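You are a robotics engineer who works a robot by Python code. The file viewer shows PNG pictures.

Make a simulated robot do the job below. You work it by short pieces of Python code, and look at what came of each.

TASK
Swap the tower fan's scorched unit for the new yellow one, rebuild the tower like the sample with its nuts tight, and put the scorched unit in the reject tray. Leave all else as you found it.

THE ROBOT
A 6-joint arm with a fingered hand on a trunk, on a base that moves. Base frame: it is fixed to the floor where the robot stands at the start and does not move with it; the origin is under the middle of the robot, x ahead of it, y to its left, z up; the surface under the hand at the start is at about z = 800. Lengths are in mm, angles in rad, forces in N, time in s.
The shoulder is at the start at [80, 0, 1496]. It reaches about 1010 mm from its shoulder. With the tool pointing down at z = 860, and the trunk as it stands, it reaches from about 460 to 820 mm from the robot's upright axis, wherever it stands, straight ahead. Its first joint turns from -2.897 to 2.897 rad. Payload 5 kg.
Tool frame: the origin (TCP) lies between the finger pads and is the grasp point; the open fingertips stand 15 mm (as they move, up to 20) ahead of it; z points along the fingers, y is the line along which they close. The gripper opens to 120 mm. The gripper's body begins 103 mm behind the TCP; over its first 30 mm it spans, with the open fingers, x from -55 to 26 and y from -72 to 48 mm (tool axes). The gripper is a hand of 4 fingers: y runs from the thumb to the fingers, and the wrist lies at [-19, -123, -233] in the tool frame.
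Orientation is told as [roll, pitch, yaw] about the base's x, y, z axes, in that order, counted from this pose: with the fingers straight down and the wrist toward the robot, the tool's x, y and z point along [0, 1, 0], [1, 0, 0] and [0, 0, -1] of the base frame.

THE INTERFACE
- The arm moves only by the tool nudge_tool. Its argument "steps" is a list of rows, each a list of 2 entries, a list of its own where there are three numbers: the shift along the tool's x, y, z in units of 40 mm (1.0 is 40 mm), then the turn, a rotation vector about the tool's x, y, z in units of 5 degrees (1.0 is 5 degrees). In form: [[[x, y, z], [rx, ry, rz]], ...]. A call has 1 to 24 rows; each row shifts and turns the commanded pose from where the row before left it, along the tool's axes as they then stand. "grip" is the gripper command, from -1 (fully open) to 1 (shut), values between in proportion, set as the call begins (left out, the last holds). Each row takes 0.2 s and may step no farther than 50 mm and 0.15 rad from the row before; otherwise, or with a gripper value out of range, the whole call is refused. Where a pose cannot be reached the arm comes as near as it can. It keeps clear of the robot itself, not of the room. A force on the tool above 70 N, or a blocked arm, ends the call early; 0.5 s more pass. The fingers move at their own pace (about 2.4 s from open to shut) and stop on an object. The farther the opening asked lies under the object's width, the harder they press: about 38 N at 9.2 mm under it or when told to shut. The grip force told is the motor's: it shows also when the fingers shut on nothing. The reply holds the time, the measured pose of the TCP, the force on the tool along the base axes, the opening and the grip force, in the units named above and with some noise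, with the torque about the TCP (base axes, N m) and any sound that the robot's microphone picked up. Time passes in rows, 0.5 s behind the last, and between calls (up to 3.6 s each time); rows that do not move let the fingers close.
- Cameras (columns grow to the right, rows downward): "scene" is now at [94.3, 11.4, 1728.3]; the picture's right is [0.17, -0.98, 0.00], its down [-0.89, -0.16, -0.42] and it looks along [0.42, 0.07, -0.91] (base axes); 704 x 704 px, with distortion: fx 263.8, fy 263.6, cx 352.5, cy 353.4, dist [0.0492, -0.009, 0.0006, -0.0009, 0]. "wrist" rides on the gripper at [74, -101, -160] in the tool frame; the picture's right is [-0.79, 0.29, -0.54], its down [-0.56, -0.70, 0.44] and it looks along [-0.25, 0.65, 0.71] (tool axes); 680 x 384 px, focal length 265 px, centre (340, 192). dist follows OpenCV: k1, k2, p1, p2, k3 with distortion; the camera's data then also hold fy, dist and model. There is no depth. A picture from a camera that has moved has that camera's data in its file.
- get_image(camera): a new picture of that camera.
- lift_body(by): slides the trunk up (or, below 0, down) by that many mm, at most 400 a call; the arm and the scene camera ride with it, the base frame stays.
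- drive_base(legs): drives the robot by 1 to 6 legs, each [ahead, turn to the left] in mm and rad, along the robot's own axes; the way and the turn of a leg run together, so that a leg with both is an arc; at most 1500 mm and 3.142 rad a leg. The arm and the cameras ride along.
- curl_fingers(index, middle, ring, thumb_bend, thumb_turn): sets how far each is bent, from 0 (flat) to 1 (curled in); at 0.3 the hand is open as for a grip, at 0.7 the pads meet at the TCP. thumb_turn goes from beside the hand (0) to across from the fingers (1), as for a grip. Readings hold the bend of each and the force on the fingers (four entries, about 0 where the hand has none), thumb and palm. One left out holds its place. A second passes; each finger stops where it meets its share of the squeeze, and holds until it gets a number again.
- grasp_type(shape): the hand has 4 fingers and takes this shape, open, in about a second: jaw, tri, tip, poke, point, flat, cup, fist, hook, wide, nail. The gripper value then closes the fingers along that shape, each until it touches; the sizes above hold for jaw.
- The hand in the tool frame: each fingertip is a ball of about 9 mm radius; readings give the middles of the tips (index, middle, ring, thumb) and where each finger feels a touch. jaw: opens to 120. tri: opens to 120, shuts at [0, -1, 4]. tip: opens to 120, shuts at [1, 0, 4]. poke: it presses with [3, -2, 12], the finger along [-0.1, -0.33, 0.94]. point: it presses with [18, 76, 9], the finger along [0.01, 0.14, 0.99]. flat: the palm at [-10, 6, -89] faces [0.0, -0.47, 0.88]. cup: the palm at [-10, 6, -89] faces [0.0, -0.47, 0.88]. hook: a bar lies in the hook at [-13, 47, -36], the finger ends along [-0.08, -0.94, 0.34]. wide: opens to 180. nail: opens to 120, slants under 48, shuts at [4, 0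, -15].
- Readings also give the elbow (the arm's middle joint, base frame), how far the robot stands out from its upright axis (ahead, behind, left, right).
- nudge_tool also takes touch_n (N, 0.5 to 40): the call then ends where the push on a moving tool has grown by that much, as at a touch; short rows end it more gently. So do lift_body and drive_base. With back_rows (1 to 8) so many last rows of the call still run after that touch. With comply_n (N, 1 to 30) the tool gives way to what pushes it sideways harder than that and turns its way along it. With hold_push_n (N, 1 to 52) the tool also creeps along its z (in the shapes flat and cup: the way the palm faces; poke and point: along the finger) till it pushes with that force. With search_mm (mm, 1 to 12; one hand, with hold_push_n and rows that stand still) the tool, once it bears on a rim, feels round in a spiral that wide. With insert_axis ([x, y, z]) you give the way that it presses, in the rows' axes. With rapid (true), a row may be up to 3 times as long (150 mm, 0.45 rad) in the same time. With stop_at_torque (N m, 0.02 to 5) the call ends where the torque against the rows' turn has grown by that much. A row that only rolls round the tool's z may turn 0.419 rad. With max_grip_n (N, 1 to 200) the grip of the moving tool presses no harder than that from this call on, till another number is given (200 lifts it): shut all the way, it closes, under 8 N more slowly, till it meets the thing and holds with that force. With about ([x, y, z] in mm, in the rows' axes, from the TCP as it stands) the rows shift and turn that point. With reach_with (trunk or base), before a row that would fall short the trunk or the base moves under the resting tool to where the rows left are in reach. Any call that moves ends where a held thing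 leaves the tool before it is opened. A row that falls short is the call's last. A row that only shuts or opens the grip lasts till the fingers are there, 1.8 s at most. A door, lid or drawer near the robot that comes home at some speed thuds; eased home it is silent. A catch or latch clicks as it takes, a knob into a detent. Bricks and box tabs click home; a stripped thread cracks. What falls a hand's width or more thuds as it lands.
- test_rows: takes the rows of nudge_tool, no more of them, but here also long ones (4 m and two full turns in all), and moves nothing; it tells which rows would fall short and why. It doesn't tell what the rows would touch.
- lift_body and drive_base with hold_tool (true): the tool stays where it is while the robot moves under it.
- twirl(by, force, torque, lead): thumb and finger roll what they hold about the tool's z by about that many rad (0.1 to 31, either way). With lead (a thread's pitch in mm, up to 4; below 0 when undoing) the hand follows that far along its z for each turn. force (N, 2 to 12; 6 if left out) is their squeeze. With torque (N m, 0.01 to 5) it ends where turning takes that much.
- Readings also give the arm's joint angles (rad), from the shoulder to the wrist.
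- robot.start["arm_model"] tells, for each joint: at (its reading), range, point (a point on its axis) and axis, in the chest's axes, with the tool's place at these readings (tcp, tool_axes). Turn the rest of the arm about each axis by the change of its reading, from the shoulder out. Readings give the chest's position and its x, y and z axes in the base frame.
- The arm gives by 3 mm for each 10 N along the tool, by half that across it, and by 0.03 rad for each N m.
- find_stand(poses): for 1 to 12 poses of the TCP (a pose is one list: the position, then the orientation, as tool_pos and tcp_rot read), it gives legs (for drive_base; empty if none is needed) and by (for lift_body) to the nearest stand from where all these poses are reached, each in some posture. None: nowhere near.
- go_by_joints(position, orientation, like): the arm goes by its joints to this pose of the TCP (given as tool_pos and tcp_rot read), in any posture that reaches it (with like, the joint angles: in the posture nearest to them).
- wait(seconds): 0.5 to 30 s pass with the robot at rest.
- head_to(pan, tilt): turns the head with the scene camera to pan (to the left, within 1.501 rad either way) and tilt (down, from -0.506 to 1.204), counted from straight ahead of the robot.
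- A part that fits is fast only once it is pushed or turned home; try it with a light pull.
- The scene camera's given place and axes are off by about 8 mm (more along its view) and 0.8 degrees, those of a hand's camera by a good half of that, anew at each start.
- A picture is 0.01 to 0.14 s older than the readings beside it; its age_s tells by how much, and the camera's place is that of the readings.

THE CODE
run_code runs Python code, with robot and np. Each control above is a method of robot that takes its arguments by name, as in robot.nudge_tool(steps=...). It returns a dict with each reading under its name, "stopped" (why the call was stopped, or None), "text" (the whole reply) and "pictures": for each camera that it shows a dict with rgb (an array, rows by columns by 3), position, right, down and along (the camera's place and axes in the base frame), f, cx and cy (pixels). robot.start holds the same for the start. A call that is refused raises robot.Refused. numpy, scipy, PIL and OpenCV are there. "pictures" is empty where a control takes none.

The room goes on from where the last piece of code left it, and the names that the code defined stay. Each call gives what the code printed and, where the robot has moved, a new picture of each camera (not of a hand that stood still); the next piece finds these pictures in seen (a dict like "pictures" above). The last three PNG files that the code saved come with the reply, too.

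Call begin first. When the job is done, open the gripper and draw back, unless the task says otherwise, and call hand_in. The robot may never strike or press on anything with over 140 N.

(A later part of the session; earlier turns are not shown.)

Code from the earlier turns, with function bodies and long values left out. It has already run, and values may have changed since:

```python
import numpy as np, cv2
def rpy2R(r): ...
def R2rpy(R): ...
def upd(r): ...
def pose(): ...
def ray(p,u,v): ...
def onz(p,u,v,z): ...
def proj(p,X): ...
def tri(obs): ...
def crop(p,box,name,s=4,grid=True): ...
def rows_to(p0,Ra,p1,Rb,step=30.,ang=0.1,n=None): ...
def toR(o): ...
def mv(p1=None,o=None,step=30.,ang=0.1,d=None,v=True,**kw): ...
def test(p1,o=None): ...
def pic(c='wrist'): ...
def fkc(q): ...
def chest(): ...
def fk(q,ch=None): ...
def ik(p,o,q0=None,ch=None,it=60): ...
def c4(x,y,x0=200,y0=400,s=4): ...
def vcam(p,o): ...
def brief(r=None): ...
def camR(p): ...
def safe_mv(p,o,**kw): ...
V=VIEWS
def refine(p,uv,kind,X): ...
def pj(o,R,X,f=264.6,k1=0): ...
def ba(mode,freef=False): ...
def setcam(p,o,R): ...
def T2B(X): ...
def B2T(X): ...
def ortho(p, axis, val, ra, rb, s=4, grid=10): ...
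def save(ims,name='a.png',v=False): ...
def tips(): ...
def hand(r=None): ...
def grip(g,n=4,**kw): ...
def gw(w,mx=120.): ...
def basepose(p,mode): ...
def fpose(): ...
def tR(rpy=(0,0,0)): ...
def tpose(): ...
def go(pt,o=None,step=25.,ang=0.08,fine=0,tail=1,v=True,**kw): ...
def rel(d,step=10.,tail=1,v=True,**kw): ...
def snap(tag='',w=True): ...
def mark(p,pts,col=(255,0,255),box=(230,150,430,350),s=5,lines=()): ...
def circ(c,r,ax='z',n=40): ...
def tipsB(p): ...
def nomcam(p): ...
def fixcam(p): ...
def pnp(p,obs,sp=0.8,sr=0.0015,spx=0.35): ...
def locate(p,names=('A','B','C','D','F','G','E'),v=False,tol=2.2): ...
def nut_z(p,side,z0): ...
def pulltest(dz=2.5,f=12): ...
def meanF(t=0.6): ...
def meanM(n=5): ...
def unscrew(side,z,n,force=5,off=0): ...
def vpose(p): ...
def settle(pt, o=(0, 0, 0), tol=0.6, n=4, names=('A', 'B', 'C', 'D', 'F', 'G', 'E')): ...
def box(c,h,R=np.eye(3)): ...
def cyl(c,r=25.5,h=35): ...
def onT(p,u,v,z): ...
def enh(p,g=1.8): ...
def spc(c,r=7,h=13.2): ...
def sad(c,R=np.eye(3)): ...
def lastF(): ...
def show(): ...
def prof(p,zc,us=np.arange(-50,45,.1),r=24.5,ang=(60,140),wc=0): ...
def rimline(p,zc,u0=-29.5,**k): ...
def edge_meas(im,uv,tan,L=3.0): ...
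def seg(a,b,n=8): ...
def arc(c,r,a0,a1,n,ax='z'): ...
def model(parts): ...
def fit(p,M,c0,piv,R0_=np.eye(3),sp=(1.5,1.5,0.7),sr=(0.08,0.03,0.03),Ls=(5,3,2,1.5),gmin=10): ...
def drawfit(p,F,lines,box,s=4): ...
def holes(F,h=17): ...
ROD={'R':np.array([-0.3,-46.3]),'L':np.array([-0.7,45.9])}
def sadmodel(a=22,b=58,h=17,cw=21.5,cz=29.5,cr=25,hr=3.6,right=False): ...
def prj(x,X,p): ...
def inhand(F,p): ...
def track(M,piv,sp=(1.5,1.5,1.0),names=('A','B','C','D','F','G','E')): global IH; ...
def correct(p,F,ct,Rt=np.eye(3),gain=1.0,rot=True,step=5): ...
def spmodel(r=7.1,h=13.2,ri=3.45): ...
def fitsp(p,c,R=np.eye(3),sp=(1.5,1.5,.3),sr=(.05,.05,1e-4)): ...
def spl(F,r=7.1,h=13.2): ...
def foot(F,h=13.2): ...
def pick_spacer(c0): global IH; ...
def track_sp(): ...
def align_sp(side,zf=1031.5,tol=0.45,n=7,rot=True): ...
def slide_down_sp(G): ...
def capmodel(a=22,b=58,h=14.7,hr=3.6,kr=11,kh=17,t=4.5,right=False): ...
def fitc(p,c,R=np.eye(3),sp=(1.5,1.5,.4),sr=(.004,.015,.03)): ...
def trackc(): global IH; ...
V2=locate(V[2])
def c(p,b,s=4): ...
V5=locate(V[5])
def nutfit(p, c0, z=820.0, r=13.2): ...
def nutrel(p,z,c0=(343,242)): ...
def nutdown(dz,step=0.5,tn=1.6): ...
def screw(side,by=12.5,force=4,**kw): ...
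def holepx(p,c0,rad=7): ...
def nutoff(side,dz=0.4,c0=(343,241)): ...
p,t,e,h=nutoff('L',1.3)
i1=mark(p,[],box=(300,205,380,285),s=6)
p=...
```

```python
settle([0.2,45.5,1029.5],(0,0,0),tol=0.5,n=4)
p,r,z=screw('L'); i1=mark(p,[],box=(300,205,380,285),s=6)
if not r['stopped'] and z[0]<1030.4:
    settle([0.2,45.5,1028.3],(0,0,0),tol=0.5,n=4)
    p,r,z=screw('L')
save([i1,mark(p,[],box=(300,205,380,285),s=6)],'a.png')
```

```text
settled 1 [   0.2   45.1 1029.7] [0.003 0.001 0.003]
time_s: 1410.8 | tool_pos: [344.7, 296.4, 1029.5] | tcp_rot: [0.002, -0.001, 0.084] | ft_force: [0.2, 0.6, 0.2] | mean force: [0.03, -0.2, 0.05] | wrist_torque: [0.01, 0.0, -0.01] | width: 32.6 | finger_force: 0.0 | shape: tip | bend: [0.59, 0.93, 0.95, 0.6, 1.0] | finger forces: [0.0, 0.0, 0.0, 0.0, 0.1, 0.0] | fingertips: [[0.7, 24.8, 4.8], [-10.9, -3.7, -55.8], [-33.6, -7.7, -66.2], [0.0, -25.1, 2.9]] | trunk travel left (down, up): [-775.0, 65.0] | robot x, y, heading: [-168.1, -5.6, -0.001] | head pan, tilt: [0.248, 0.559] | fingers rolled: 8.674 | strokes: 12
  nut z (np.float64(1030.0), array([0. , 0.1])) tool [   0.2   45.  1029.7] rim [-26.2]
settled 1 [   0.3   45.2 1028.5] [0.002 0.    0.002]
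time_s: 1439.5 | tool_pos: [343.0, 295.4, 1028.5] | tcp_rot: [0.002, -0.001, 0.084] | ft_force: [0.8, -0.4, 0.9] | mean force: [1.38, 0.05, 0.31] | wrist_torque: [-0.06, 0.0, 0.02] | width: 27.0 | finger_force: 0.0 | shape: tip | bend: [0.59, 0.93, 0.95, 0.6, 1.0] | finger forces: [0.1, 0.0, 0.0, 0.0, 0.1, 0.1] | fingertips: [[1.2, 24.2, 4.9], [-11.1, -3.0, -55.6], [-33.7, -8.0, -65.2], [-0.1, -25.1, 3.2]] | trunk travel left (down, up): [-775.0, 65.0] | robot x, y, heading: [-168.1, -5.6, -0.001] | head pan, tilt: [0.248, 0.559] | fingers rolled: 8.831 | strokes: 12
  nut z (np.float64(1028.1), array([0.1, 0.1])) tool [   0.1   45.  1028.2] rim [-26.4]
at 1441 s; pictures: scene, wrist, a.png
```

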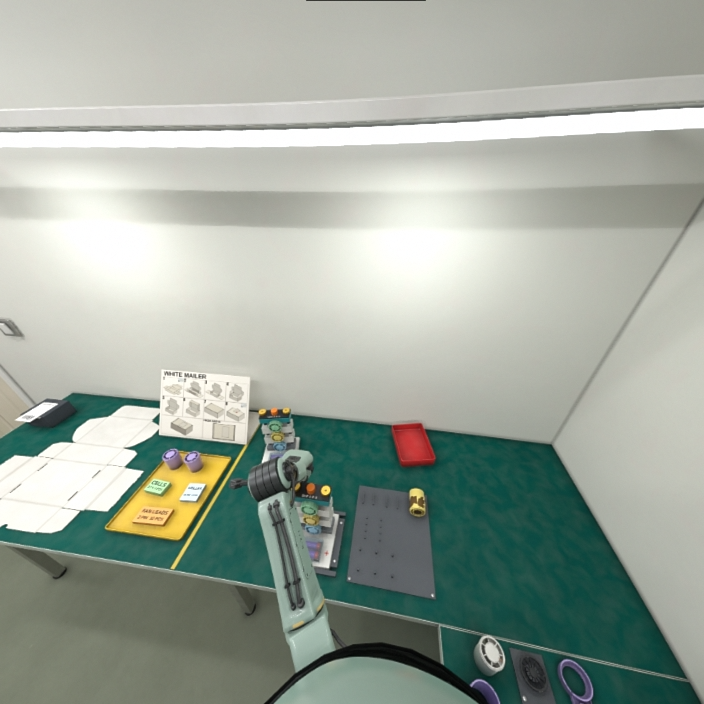

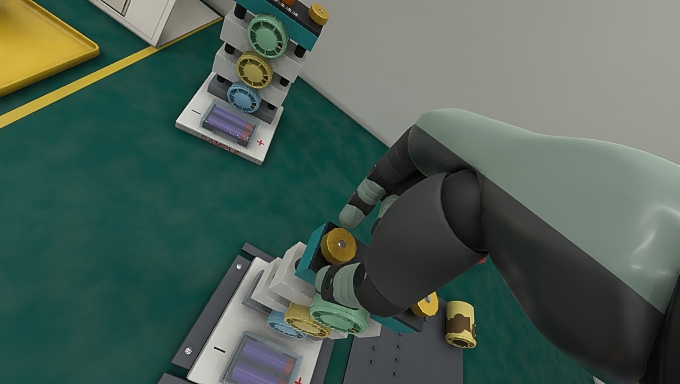

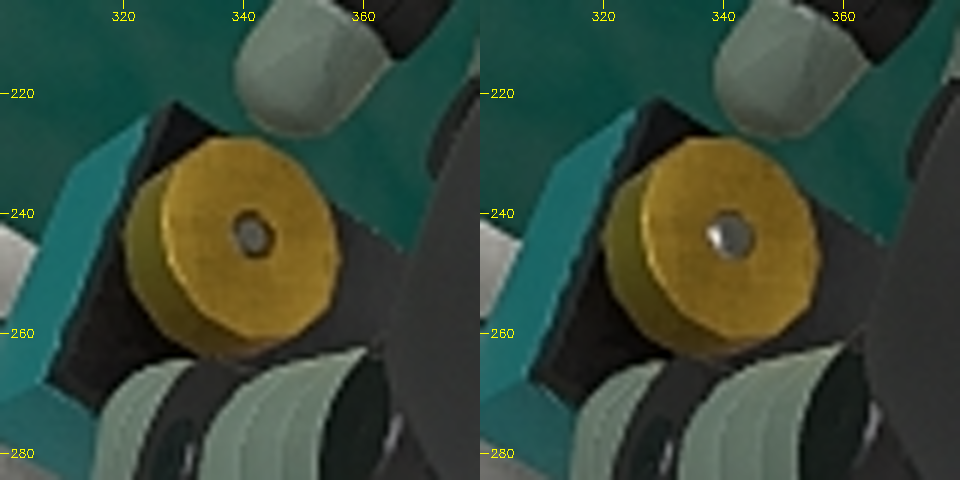

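```python
def inspect_tower(name1='a.png',name2='b.png'):
    go([-77.5,-95.8,1080.8],[0,-0.258,0.22],v=False)
    pa=locate(snap())
    go([60,-200,1085],[0,-0.45,1.0],v=False)
    go([74.2,-226,1000],[0,-0.548,1.317],v=False)
    go([74.2,-226,973.2],[0,-0.548,1.317],v=False)
    pb=locate(snap())
    a=ortho(pa,'u',-18,(-70,70),(790,1060),s=3.5); b=ortho(V2,'u',-18,(-70,70),(790,1060),s=3.5)
    save([a,b],name1)
    a=ortho(pb,'w',-57,(-50,50),(850,1050),s=5); b=ortho(V5,'w',-57,(-50,50),(850,1050),s=5)
    save([a,b],name2)
    return pa,pb
grip(gw(44),2)
rel([0,0,55],step=10,v=False)
pa,pb=inspect_tower()
```

```text
at 1457 s; pictures: scene, wrist, a.png, b.png
```

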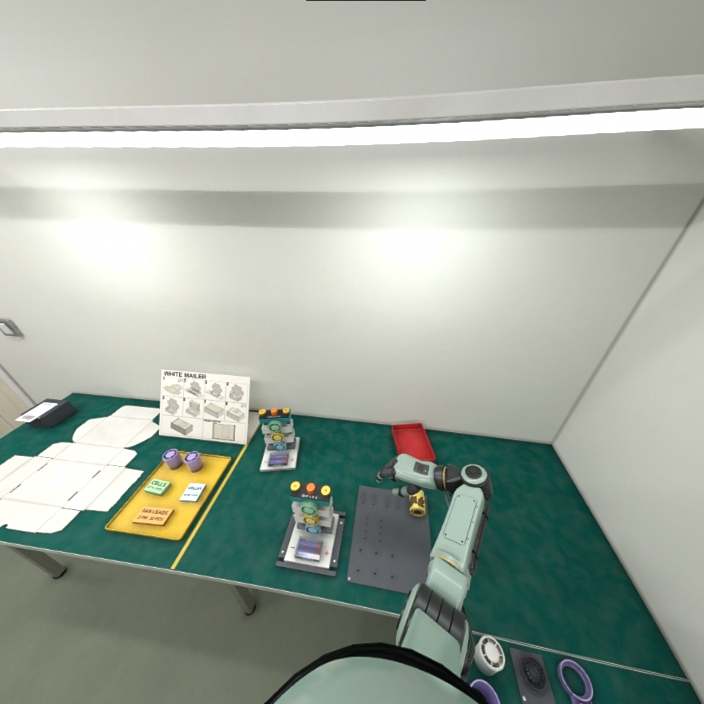

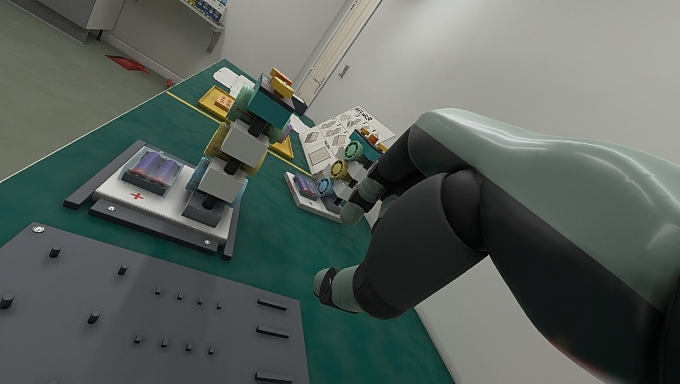

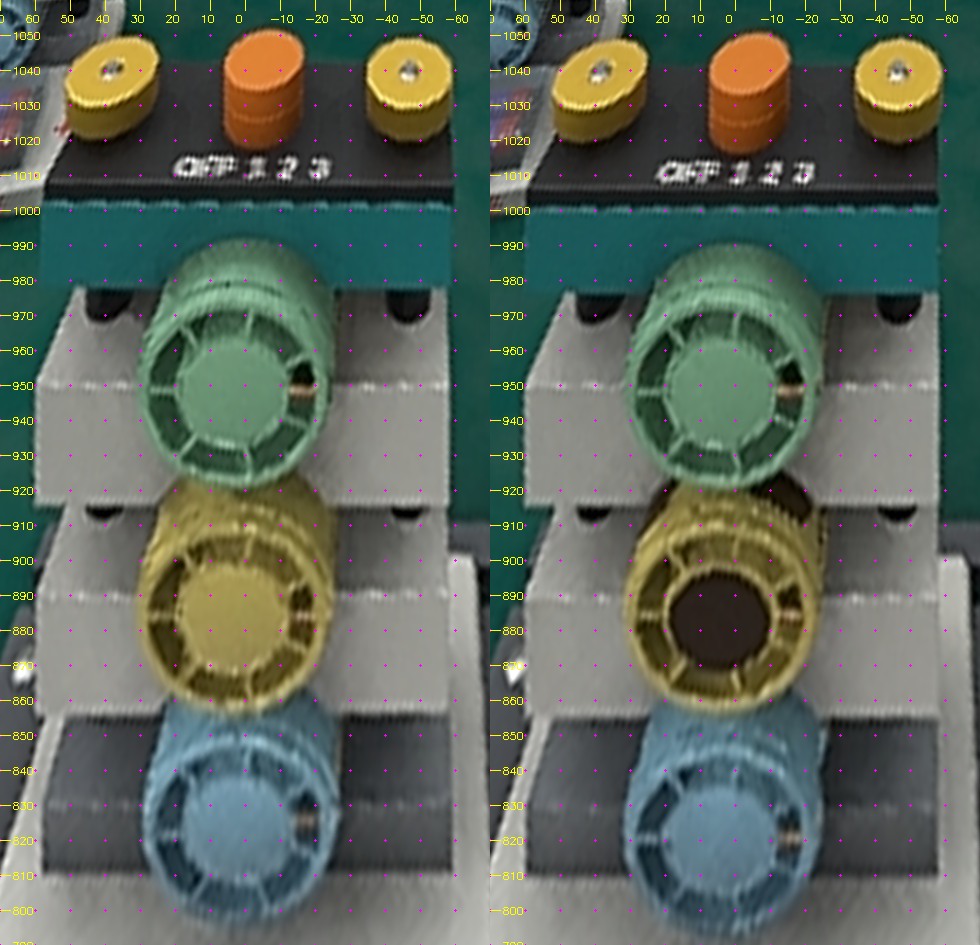

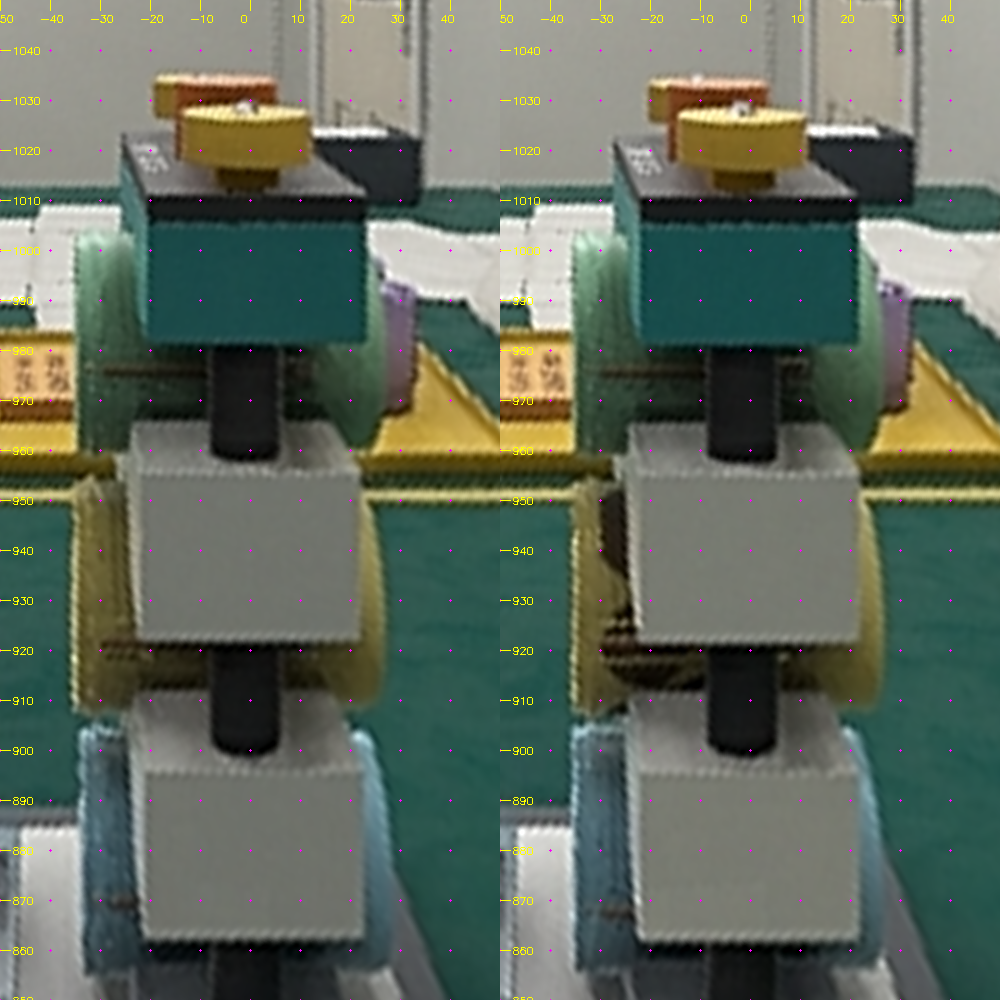

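```python
go([74.2,-226,1010],[0,-0.548,1.317],v=False)
go([40,-180,1090],[0,-0.2,0.6],v=False)
go([0,45.5,1085],[0,0,0],v=False)
go([0.5,45.3,1040],[0,0,0],step=10,v=False)
go([0.5,45.3,1028],[0,0,0],step=3,touch_n=3)
settle([0.6,45.5,1027.5],(0,0,0),tol=0.5,n=4)
p,r,z=screw('L'); i1=mark(p,[],box=(300,205,380,285),s=6)
save([i1],'a.png')
```

```text
T [  -0.1   45.8 1028.6] [ 0.004  0.001 -0.003] F [0.1 0.3 0.2] M [0.01, 0.0, 0.04] w 40.0 ff 0.0 t 1465.1 stop 
settled 2 [   0.3   45.5 1027.4] [-0.004  0.     0.004]
time_s: 1475.7 | tool_pos: [342.5, 294.2, 1027.6] | tcp_rot: [-0.004, 0.0, 0.085] | ft_force: [0.6, -0.6, 0.0] | mean force: [2.17, 0.34, 0.17] | wrist_torque: [-0.03, 0.01, -0.01] | width: 28.4 | finger_force: 0.1 | shape: tip | bend: [0.6, 0.93, 0.95, 0.59, 1.0] | finger forces: [0.1, 0.0, 0.0, 0.1, 0.0, 0.1] | fingertips: [[1.6, 23.5, 5.4], [-11.5, -3.5, -56.1], [-32.2, -6.8, -66.1], [0.0, -25.2, 3.4]] | trunk travel left (down, up): [-775.0, 65.0] | robot x, y, heading: [-168.1, -5.6, -0.001] | head pan, tilt: [0.248, 0.559] | fingers rolled: 2.182 | strokes: 3 | stopped: it turns too hard, or the strokes slip, at about 0.06 N m
  nut z (np.float64(1027.7), array([0.1, 0.2])) tool [   0.3   45.4 1027.4] rim [-25.8]
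at 1477 s; pictures: scene, wrist, a.png
```

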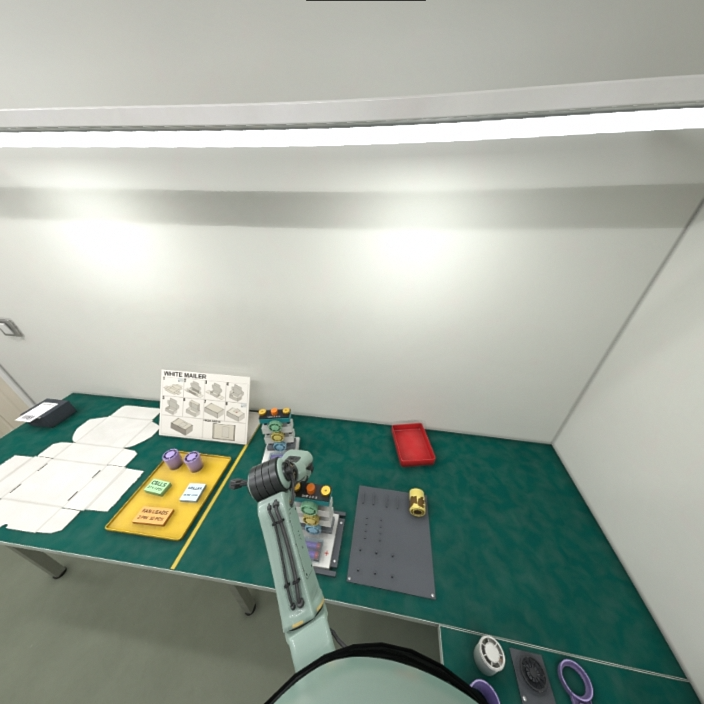

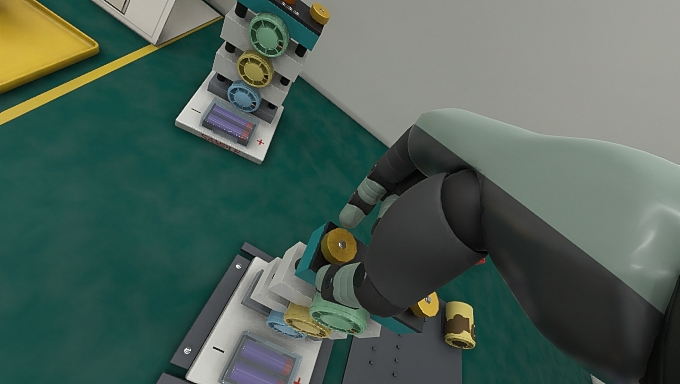

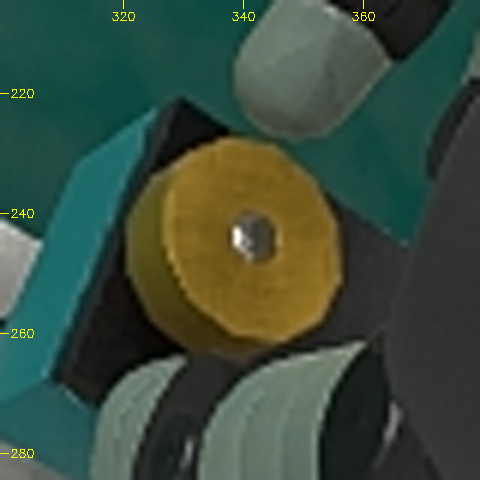

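```python
print(len(V))
for i,q in enumerate(V[:90]):
    try:
        t,o=vpose(q)
        if abs(t[0])<15 and t[2]>1015 and t[2]<1075:
            print(i,q.get('tag'),t.round(1),o.round(2), nut_z(locate(q),'R' if t[1]<0 else 'L',1026))
    except Exception as ex: print(i,'err',ex)
```

```text
322
13  [  -0.6  -46.1 1050.7] [-0. -0. -0.] (np.float64(1025.5), array([0.1, 0.2]))
14  [  -0.7  -46.7 1025.3] [-0. -0. -0.] (np.float64(1025.1), array([-0.1, -0.2]))
15  [  -0.3  -47.4 1026.4] [ 0.   -0.    0.26] (np.float64(1026.3), array([0. , 0.1]))
16  [   0.9  -47.  1036.5] [-0.01 -0.01  0.26] (np.float64(1026.0), array([0., 0.]))
17  [   1.   -46.9 1055.5] [ 0.   -0.01 -0.01] (np.float64(1025.5), array([-0. , -0.1]))
18  [  -9.1  -89.4 1062.2] [ 0.  -0.5  1.2] (np.float64(1027.6), array([-0., -0.]))
19  [  -0.9  -47.6 1024.5] [-0.  0. -0.] (np.float64(1025.9), array([-0.3, -0.5]))
20  [  -0.5  -47.4 1024.1] [-0.  0. -0.] (np.float64(1027.0), array([-0.4, -0.7]))
21  [  -1.2  -47.2 1025.9] [ 0. -0. -0.] (np.float64(1026.0), array([0.7, 1.2]))
22  [  -1.5  -46.9 1024.3] [-0.  0. -0.] (np.float64(1027.2), array([-0.4, -0.7]))
23  [  -1.   -46.9 1024.4] [ 0. -0. -0.] (np.float64(1029.2), array([0. , 0.1]))
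24  [  -1.6  -46.6 1027.4] [ 0. -0. -0.] (np.float64(1029.6), array([-0.3, -0.6]))
25  [  -1.5  -47.1 1027.7] [ 0. -0. -0.] (np.float64(1029.8), array([0.1, 0.1]))
26  [  -1.2  -47.5 1027.1] [ 0. -0. -0.] (np.float64(1029.9), array([0.2, 0.4]))
27  [  -1.1  -47.4 1028. ] [ 0. -0. -0.] (np.float64(1029.7), array([0.2, 0.3]))
28  [  -2.2  -47.3 1027.7] [ 0. -0. -0.] (np.float64(1029.2), array([0.2, 0.4]))
29  [  -2.4  -46.3 1036.6] [ 0. -0. -0.] (np.float64(1024.2), array([-2.8, -4.9]))
30  [  -1.9  -46.4 1070.7] [ 0. -0. -0.] (np.float64(1022.3), array([0.3, 0.4]))
35  [  -0.9   45.7 1024.8] [ 0.01 -0.   -0.  ] (np.float64(1024.9), array([0.5, 0.9]))
36  [  -0.9   45.  1024.9] [ 0.01 -0.    0.06] (np.float64(1024.9), array([0.5, 0.9]))
37  [  -0.8   45.6 1025. ] [ 0.01 -0.01  0.14] (np.float64(1025.5), array([0.2, 0.4]))
38  [  -1.1   45.3 1025. ] [ 0.01 -0.    0.21] (np.float64(1026.0), array([0.3, 0.6]))
39  [  -0.4   45.2 1025.3] [ 0.01 -0.    0.28] (np.float64(1026.1), array([0.3, 0.5]))
40  [  -0.1   45.3 1025.1] [ 0.01 -0.01  0.35] (np.float64(1026.4), array([0.2, 0.4]))
41  [  -1.4   45.4 1024.4] [-0. -0. -0.] (np.float64(1026.3), array([-0.7, -1.3]))
42  [  -2.    45.9 1022.8] [-0. -0. -0.] (np.float64(1027.7), array([-0.1, -0.2]))
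43  [  -1.7   45.3 1023.5] [-0. -0. -0.] (np.float64(1028.0), array([0. , 0.1]))
44  [  -0.9   45.3 1026.4] [ 0.   -0.    0.01] (np.float64(1028.9), array([0.1, 0.1]))
45  [  -1.1   47.4 1025.7] [ 0.01 -0.    0.01] (np.float64(1027.6), array([-0.2, -0.5]))
46  [  -1.1   47.5 1025.9] [ 0.01 -0.    0.01] (np.float64(1027.8), array([-0.3, -0.5]))
47  [  -0.7   44.1 1028. ] [-0.    0.01 -0.01] (np.float64(1028.5), array([-0.1, -0.2]))
48  [   0.7   45.8 1027.9] [-0. -0.  0.] (np.float64(1028.4), array([-0.3, -0.6]))
49  [  -0.4   45.5 1028.4] [-0. -0.  0.] (np.float64(1029.1), array([-0.1, -0.3]))
50  [  -0.4   45.5 1028.6] [-0. -0.  0.] (np.float64(1030.8), array([-0.2, -0.4]))
51  [  -0.5   45.6 1028.5] [-0. -0.  0.] (np.float64(1031.3), array([-0.1, -0.2]))
52  [  -0.5   45.7 1028.5] [-0. -0.  0.] (np.float64(1031.9), array([-0.3, -0.5]))
53  [  -0.5   45.6 1028.5] [-0. -0.  0.] (np.float64(1032.0), array([-0.3, -0.5]))
54  [  -0.6   45.6 1029.2] [-0. -0.  0.] (np.float64(1031.6), array([-0.1, -0.2]))
55  [   0.1   45.7 1029.2] [-0. -0.  0.] (np.float64(1031.2), array([0.2, 0.3]))
56  [   0.1   45.9 1038.8] [-0. -0.  0.] (np.float64(1020.2), array([-0.8, -1.4]))
64  [  -0.8  -80.3 1073.4] [ 0.  0. -0.] (np.float64(1022.3), array([0.2, 0.2]))
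code30:21: RuntimeWarning: invalid value encountered in divide
  uv=np.array([(wt*xx).sum(),(wt*yy).sum()])/wt.sum()
70 err cannot convert float NaN to integer
71  [   0.9   -0.4 1060.2] [ 0. -0. -0.] (np.float64(1028.5), array([-0.9, -2.9]))
76  [  -2.5  -68.5 1070.4] [0. 0. 0.] (np.float64(1022.8), array([0.1, 0.1]))
79  [ -10.9    1.3 1020.1] [-0.12 -0.02  0.  ] (np.float64(1024.6), array([-0. ,  0.1]))
89  [   0.5  -44.3 1054.2] [ 0.12 -0.02 -0.  ] (np.float64(1023.0), array([0.9, 1. ]))
at 1477 s; pictures: none, as the robot has not moved
```

```python
def cc(p,side,zc=1026,s=12,h=24):
    p=locate(p)
    P=T2B([*ROD[side],zc]); d=P-np.array(p['position'])
    x=d@np.array(p['right']); y=d@np.array(p['down']); zz=d@np.array(p['along'])
    u=p['cx']+p['f']*x/zz; v=p['cy']+p['f']*y/zz
    M=np.array([[s,0,-(u-h)*s],[0,s,-(v-h)*s]],float)
    im=cv2.warpAffine(np.ascontiguousarray(p['rgb']),M,(2*h*s,2*h*s),flags=cv2.INTER_CUBIC)
    cv2.circle(im,(h*s,h*s),2,(255,0,255),-1)
    return im
PL1=p
save([np.vstack([np.hstack([cc(V[14],'R',s=9),cc(V[35],'L',s=9),cc(V[40],'L',s=9)]),np.hstack([cc(V[42],'L',s=9),cc(V[43],'L',s=9),cc(PL1,'L',s=9)])])],'a.png')
```

```text
at 1477 s; pictures: a.png
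```

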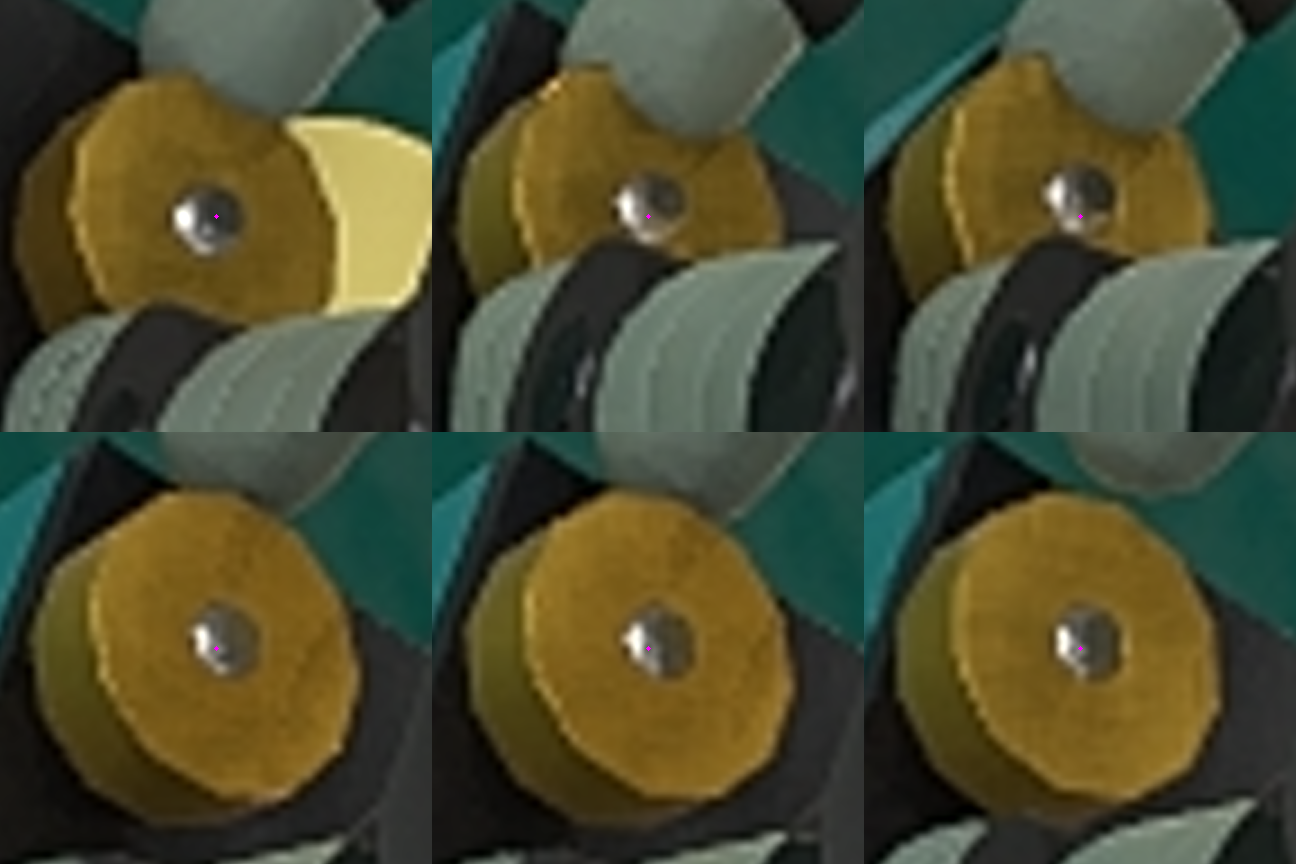

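```python
settle([1.2,45.6,1027.5],(0,0,0),tol=0.4,n=4)
p,r,z=screw('L',force=6); 
save([cc(PL1,'L'),cc(p,'L')],'a.png'); PL2=p
```

```text
settled 4 [   1.8   45.3 1027. ] [-0.    -0.004 -0.003]
time_s: 1488.8 | tool_pos: [344.7, 294.6, 1027.0] | tcp_rot: [0.0, 0.001, 0.082] | ft_force: [-0.2, -1.1, 0.2] | mean force: [-0.11, -0.08, -0.11] | wrist_torque: [-0.01, 0.0, 0.01] | width: 31.7 | finger_force: 0.0 | shape: tip | bend: [0.59, 0.93, 0.95, 0.58, 1.0] | finger forces: [0.1, 0.0, 0.1, 0.1, 0.1, 0.0] | fingertips: [[1.2, 23.8, 5.2], [-10.9, -3.2, -57.6], [-33.9, -8.6, -66.0], [-0.9, -26.2, 3.1]] | trunk travel left (down, up): [-775.0, 65.0] | robot x, y, heading: [-168.1, -5.6, -0.001] | head pan, tilt: [0.248, 0.559] | fingers rolled: 2.042 | strokes: 3 | stopped: it turns too hard, or the strokes slip, at about 0.08 N m
  nut z (np.float64(1027.7), array([0. , 0.1])) tool [   1.7   45.5 1027.3] rim [-25.1]
at 1490 s; pictures: scene, wrist, a.png
```

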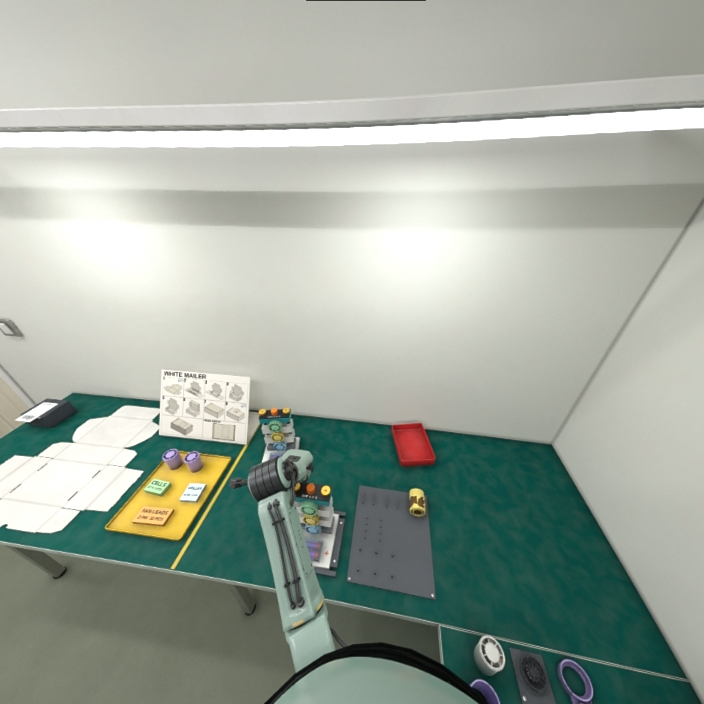

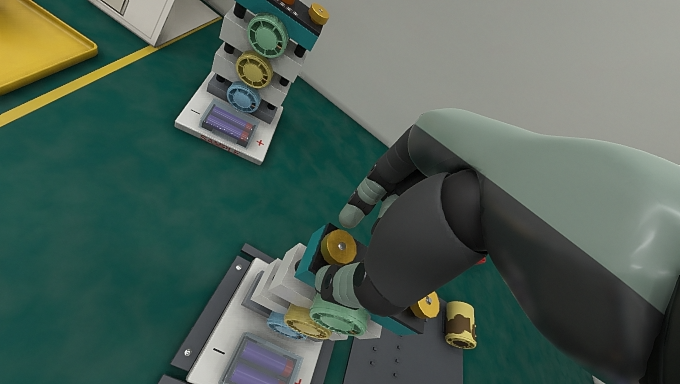

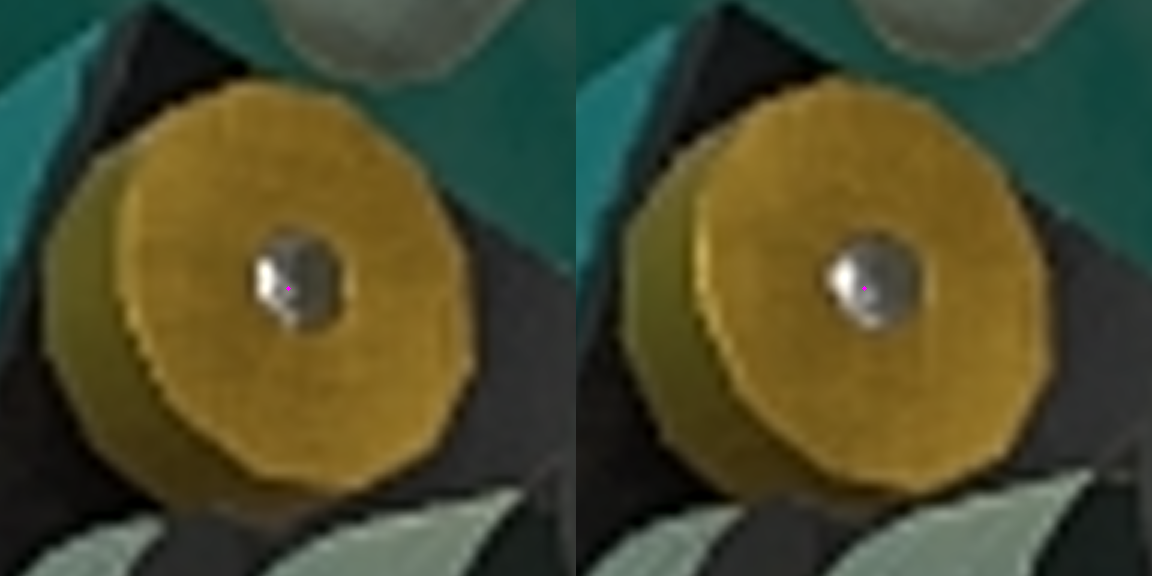

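```python
def projT(p,P):
    d=np.array([T2B(x) for x in P])-np.array(p['position'])
    x=d@np.array(p['right']); y=d@np.array(p['down']); zz=d@np.array(p['along'])
    return np.c_[p['cx']+p['f']*x/zz, p['cy']+p['f']*y/zz]
def nutphase(p,side,zc=1027.3):
    # phase (deg, mod 30, CCW seen from above) of the nut's 12-sided outline
    g=p['rgb'].astype(np.float32); Y=(g[...,0]+g[...,1])/2-g[...,2]+0.6*(g[...,0]-g[...,1])
    A=np.radians(np.arange(-180,180,1.5)); Rr=np.arange(10.5,16,0.1); out=[]
    for a in A:
        aa=np.degrees(a)
        z=zc if -150<aa<30 else (zc-10 if (aa>75 or aa<-170) else None)
        if z is None: continue
        P=np.c_[ROD[side][0]+Rr*np.cos(a),ROD[side][1]+Rr*np.sin(a),np.full(len(Rr),z)]
        uv=projT(p,P).astype(np.float32)
        y=cv2.remap(Y,uv[None,:,0],uv[None,:,1],cv2.INTER_CUBIC)[0]
        hi=y[:6].mean(); lo=y[-6:].mean()
        if hi-lo<20: continue
        out.append((a,Rr[0]+0.1*np.clip((y-lo)/(hi-lo),0,1).sum(),z==zc))
    o=np.array(out); a=o[:,0]; top=o[:,2]
    X=np.c_[top,top*np.cos(a),top*np.sin(a),top*np.cos(2*a),top*np.sin(2*a),(1-top),(1-top)*np.cos(a),(1-top)*np.sin(a),np.cos(12*a),np.sin(12*a)]
    w=np.ones(len(a))
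    for _ in range(4):
        cf=np.linalg.lstsq(X*w[:,None],o[:,1]*w,rcond=None)[0]; rs=o[:,1]-X@cf; w=1/np.sqrt(1+(rs/0.15)**2)
    return round(float(np.degrees(np.arctan2(cf[-1],cf[-2]))/12%30),1), round(float(np.hypot(cf[-1],cf[-2])),2), len(a)
print(nutphase(PL1,'L'),nutphase(PL2,'L'))
def meanM(t=1.0,n=4):
    Ms=[]
    for _ in range(n):
        r=upd(robot.wait(seconds=0.5)); Ms.append(r['wrist_torque'])
    return np.mean(Ms,0).round(3)
print(meanM())
```

```text
(7.0, 0.09, 196) (2.7, 0.09, 196)
[ 0.     0.005 -0.002]
at 1492 s; pictures: scene, wrist
```

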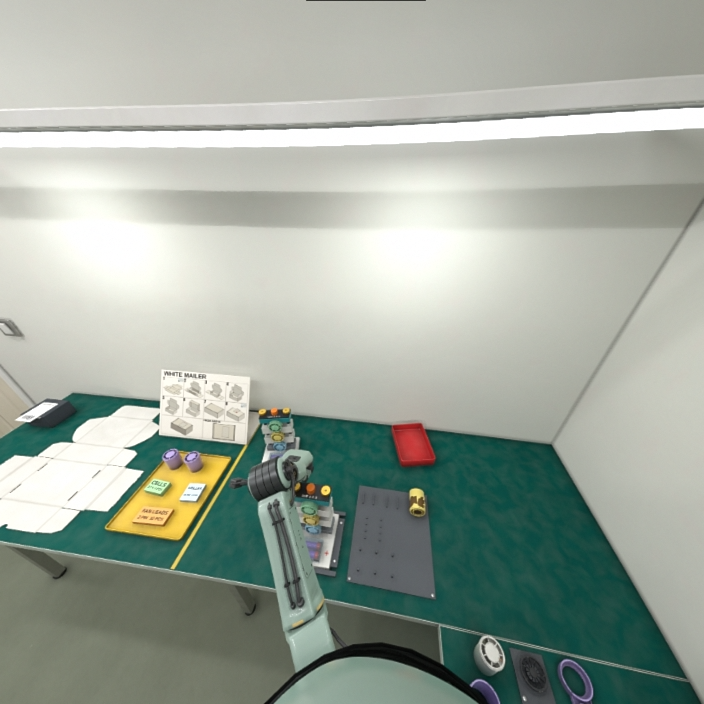

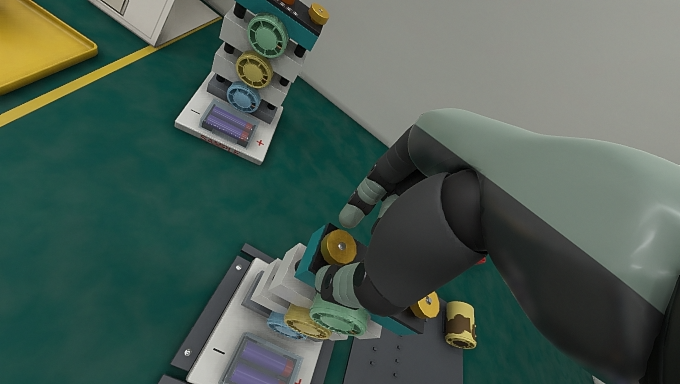

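```python
def wrist_tight(side,N=7,lim=0.13,da=0.06,nmax=8,y0=0.2):
    c0=[ROD[side][0]+1.6,ROD[side][1]-0.2,1027.3]
    go(c0,[0,0,y0],step=3,v=False)
    settle(c0,(0,0,y0),tol=0.6,n=3)
    p0=locate(snap()); print('phase',nutphase(p0,side))
    grip(1,8,max_grip_n=N); hand(); print(meanM(),meanF())
    for k in range(nmax):
        r=upd(robot.nudge_tool(steps=[[[0,0,0],[0,0,np.degrees(da)/5/2]]]*2))
        M=meanM(n=3); snd=[l for l in r['text'].split('\n') if 'sound' in l or 'heard' in l]
        print(k,'yaw',round(tpose()[1][2],3),'M',M,'F',lastF().round(1) if hasattr(lastF(),'round') else lastF(),'w',r['width'],snd)
        if M[2]>lim: break
    pg=locate(snap())
    grip(gw(40),5,max_grip_n=4)
    p1=locate(snap()); print('phase',nutphase(p1,side),nut_z(p1,side,1027))
    return p0,pg,p1
p0,pg,p1=wrist_tight('L')
save([cc(p0,'L',s=9),cc(pg,'L',s=9),cc(p1,'L',s=9)],'a.png')
```

```text
settled 1 [   1.4   45.4 1027. ] [-0.005  0.001  0.201]
phase (4.9, 0.14, 196)
tip w 20.8 ff 7.0 bend [0.63, 1.0, 1.0, 0.62, 1.0] tips [[0.3, 18.0, 4.9], [-11.0, -2.7, -68.6], [-33.6, -6.0, -78.4], [-0.1, -21.2, 3.3]] forces [6.4, 0.0, 0.1, 0.0, 6.3, 0.0]
[-0.005 -0.005  0.002] [ 0.51314695 -0.35267579 -0.15      ]
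0 yaw 0.14 M [-0.003 -0.007  0.043] F [ 1.1 -0.3 -1.9] w 20.8 []
1 yaw 0.084 M [0.013 0.    0.063] F [ 0.6 -1.5  0.2] w 21.9 []
2 yaw 0.024 M [-0.007  0.01   0.09 ] F [ 0.4 -1.1 -0.2] w 18.6 []
3 yaw -0.036 M [-0.01   0.003  0.073] F [-0.4 -1.2 -0.4] w 18.6 []
4 yaw -0.097 M [0.013 0.003 0.067] F [ 1.7 -1.8 -0. ] w 18.6 []
5 yaw -0.156 M [ 0.   -0.01  0.09] F [ 2.6 -0.1 -0.7] w 18.6 []
6 yaw -0.215 M [-0.    -0.017  0.073] F [ 0.4 -0.5 -0.1] w 18.6 []
7 yaw -0.276 M [ 0.007 -0.007  0.093] F [ 0.2 -0.4 -0.2] w 18.6 []
phase (16.2, 0.13, 196) (np.float64(1026.8), array([-0.2, -0.4]))
at 1521 s; pictures: scene, wrist, a.png
```

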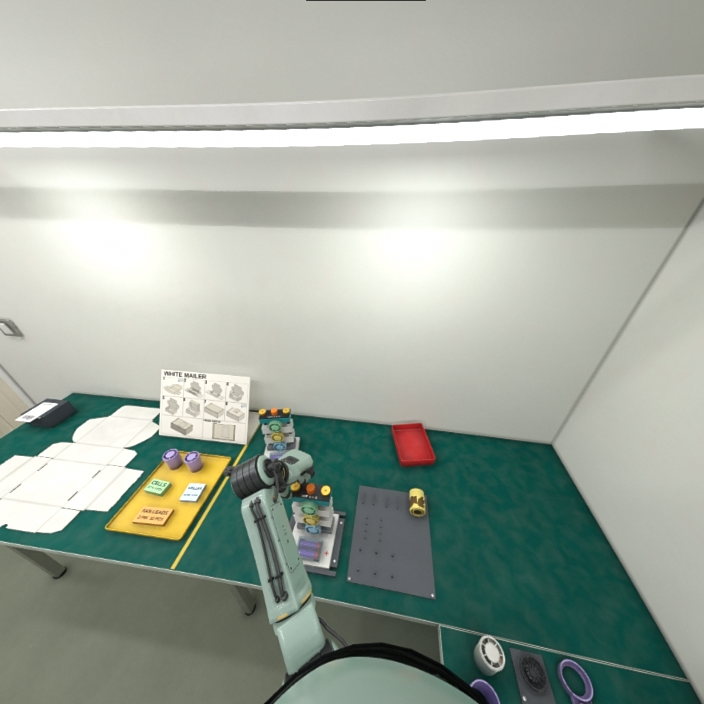

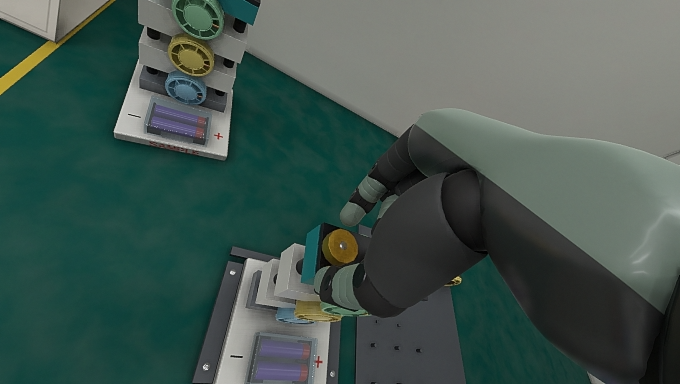

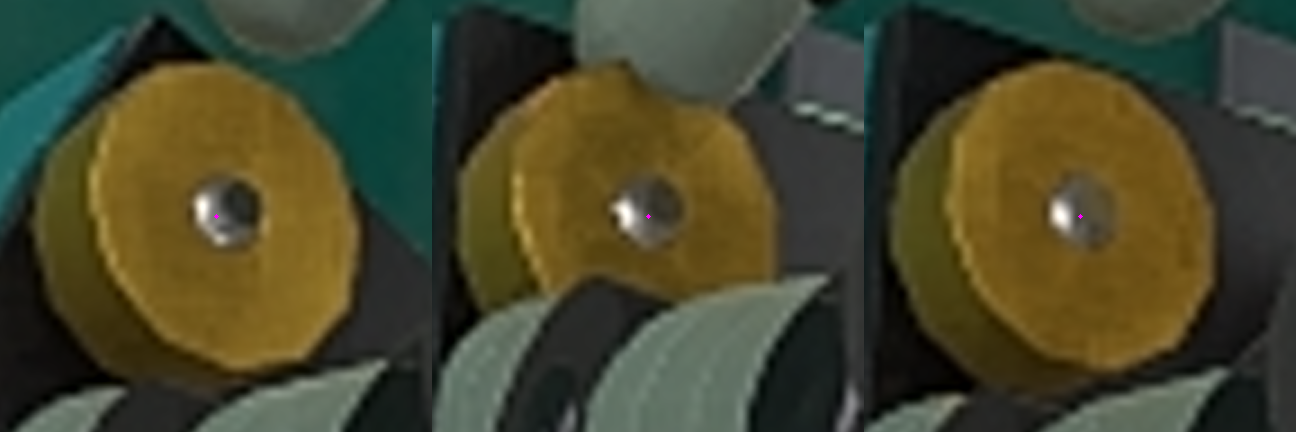

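```python
def tonut(side,y0=0.2):
    rel([0,0,35],step=10,v=False)
    c0=[ROD[side][0]+1.4,ROD[side][1]-0.2,1062]
    go(c0,[0,0,y0],v=False)
    go([c0[0],c0[1],1040],[0,0,y0],step=8,v=False)
    go([c0[0],c0[1],1028],[0,0,y0],step=3,touch_n=3,v=False)
grip(gw(44),2)
tonut('R',0.3)
p=locate(snap()); print('rim',rimline(p,968.5),nut_z(p,'R',1027))
p0,pg,p1=wrist_tight('R',N=8,lim=0.13,da=0.1,nmax=6,y0=0.3)
print('rim',rimline(p0,968.5),rimline(p1,968.5))
save([cc(p0,'R',s=9),cc(pg,'R',s=9),cc(p1,'R',s=9)],'a.png')
```

```text
rim (np.float64(-31.4), np.float64(-14.1)) (np.float64(1025.9), array([0.3, 0.6]))
settled 3 [   1.2  -46.8 1028.7] [-0.002 -0.001  0.299]
phase (15.0, 0.12, 196)
tip w 22.8 ff 7.8 bend [0.63, 1.0, 1.0, 0.61, 1.0] tips [[1.5, 18.1, 5.3], [-11.2, -2.9, -68.1], [-33.3, -5.9, -77.7], [-0.1, -22.2, 3.2]] forces [6.5, 0.1, 0.0, 0.0, 6.0, 0.0]
[ 0.012  0.018 -0.04 ] [ 0.39920419 -0.27319592 -0.75      ]
0 yaw 0.204 M [ 0.007 -0.027  0.027] F [ 0.4 -0.4  0.7] w 22.0 []
1 yaw 0.101 M [-0.     0.007  0.073] F [ 0.1 -0.9  1.7] w 20.4 []
2 yaw 0.008 M [0.01  0.027 0.07 ] F [ 0.3 -0.1  2.4] w 20.4 []
3 yaw -0.09 M [0.    0.003 0.07 ] F [-0.  -0.1  1.4] w 20.4 []
4 yaw -0.194 M [ 0.    -0.037  0.073] F [-0.7 -0.4  0.2] w 20.5 []
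5 yaw -0.297 M [0.    0.    0.063] F [-0.5  0.2  0.5] w 21.6 []
phase (21.8, 0.12, 196) (np.float64(1026.5), array([-0.3, -0.5]))
rim (np.float64(-30.9), np.float64(-15.1)) (np.float64(-31.1), np.float64(-8.3))
at 1554 s; pictures: scene, wrist, a.png
```

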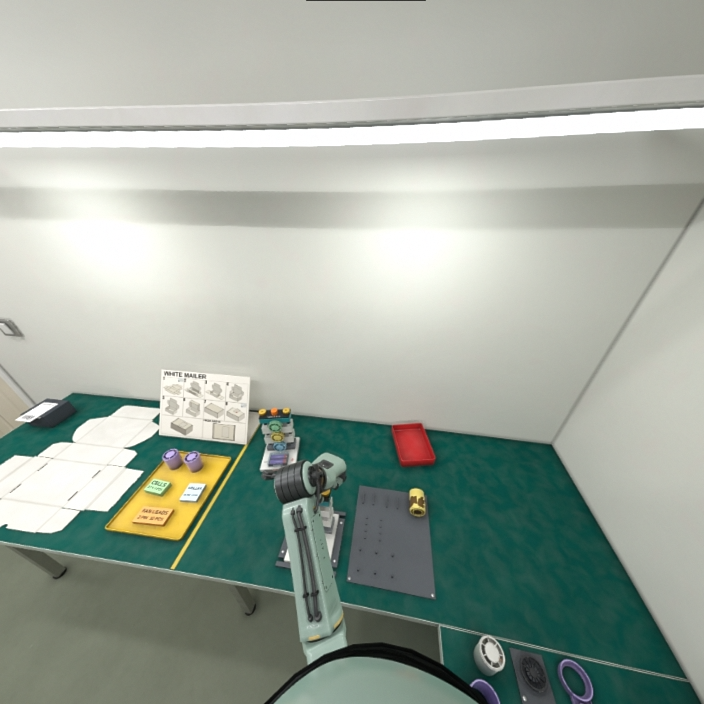

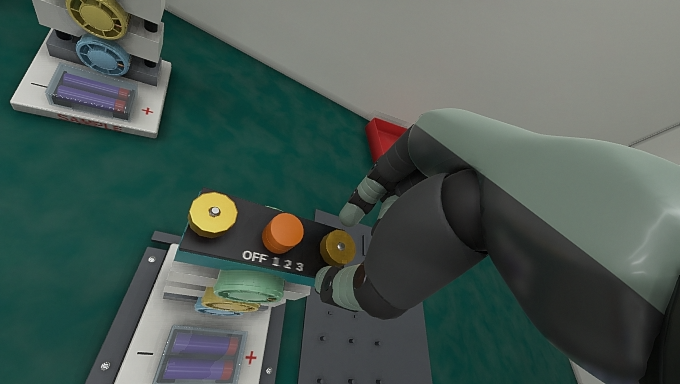

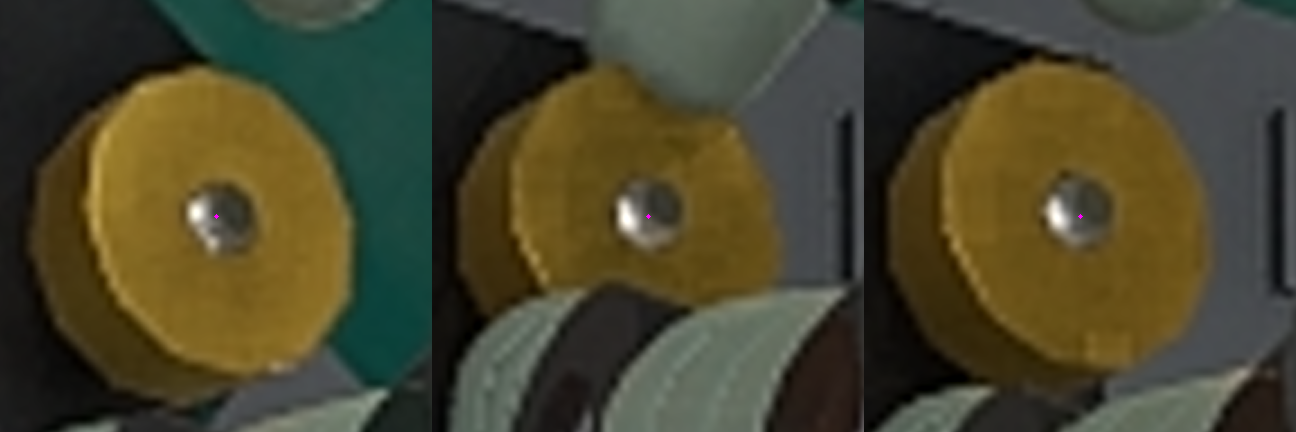

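```python
def stroke(side,N=8,lim=0.13,y0=0.45,da=0.16,nmax=5):
    c0=[ROD[side][0]+1.5,ROD[side][1]-0.2,1027.3]
    go(c0,[0,0,y0],step=3,v=False)
    settle(c0,(0,0,y0),tol=0.8,n=2)
    p0=locate(snap()); ph0=nutphase(p0,side)[0]
    grip(1,7,max_grip_n=N); Ms=[]; hit=False
    for k in range(nmax):
        r=upd(robot.nudge_tool(steps=[[[0,0,0],[0,0,np.degrees(da)/5/3]]]*3,stop_at_torque=0.2))
        snd=[l for l in r['text'].split('\n') if 'sound' in l or 'heard' in l or 'crack' in l]
        if snd or r['stopped']: print(snd,r['stopped'])
        M=meanM(n=3); Ms.append(float(M[2]))
        if M[2]>lim or snd or r['stopped']: hit=True; break
    y1=tpose()[1][2]
    grip(gw(40),5,max_grip_n=4)
    p1=locate(snap()); ph1=nutphase(p1,side)[0]
    print(side,'wrist deg',round(np.degrees(y0-y1),1),'nut turn mod30',round((ph0-ph1)%30,1),'M',Ms,'z',nut_z(p1,side,1027)[0])
    return hit,p0,p1
for s_ in range(3):
    hit,p0,p1=stroke('R')
    if hit: break
print('rim',rimline(p0,968.5),rimline(p1,968.5))
save([cc(V[14],'R',s=9),cc(p0,'R',s=9),cc(p1,'R',s=9)],'a.png')
```

```text
settled 2 [   1.   -46.6 1026.7] [0.005 0.006 0.446]
R wrist deg 45.7 nut turn mod30 8.1 M [0.073, 0.097, 0.08, 0.077, 0.09] z 1026.1
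settled 1 [   1.7  -47.2 1027.1] [-0.    -0.001  0.448]
R wrist deg 46.0 nut turn mod30 11.2 M [0.093, 0.09, 0.103, 0.107, 0.11] z 1026.1
settled 2 [   1.2  -46.4 1027.8] [0.    0.001 0.447]
R wrist deg 45.7 nut turn mod30 8.0 M [0.083, 0.037, 0.08, 0.037, 0.097] z 1026.5
rim (np.float64(-31.2), np.float64(-16.5)) (np.float64(-31.4), np.float64(-10.4))
at 1618 s; pictures: scene, wrist, a.png
```

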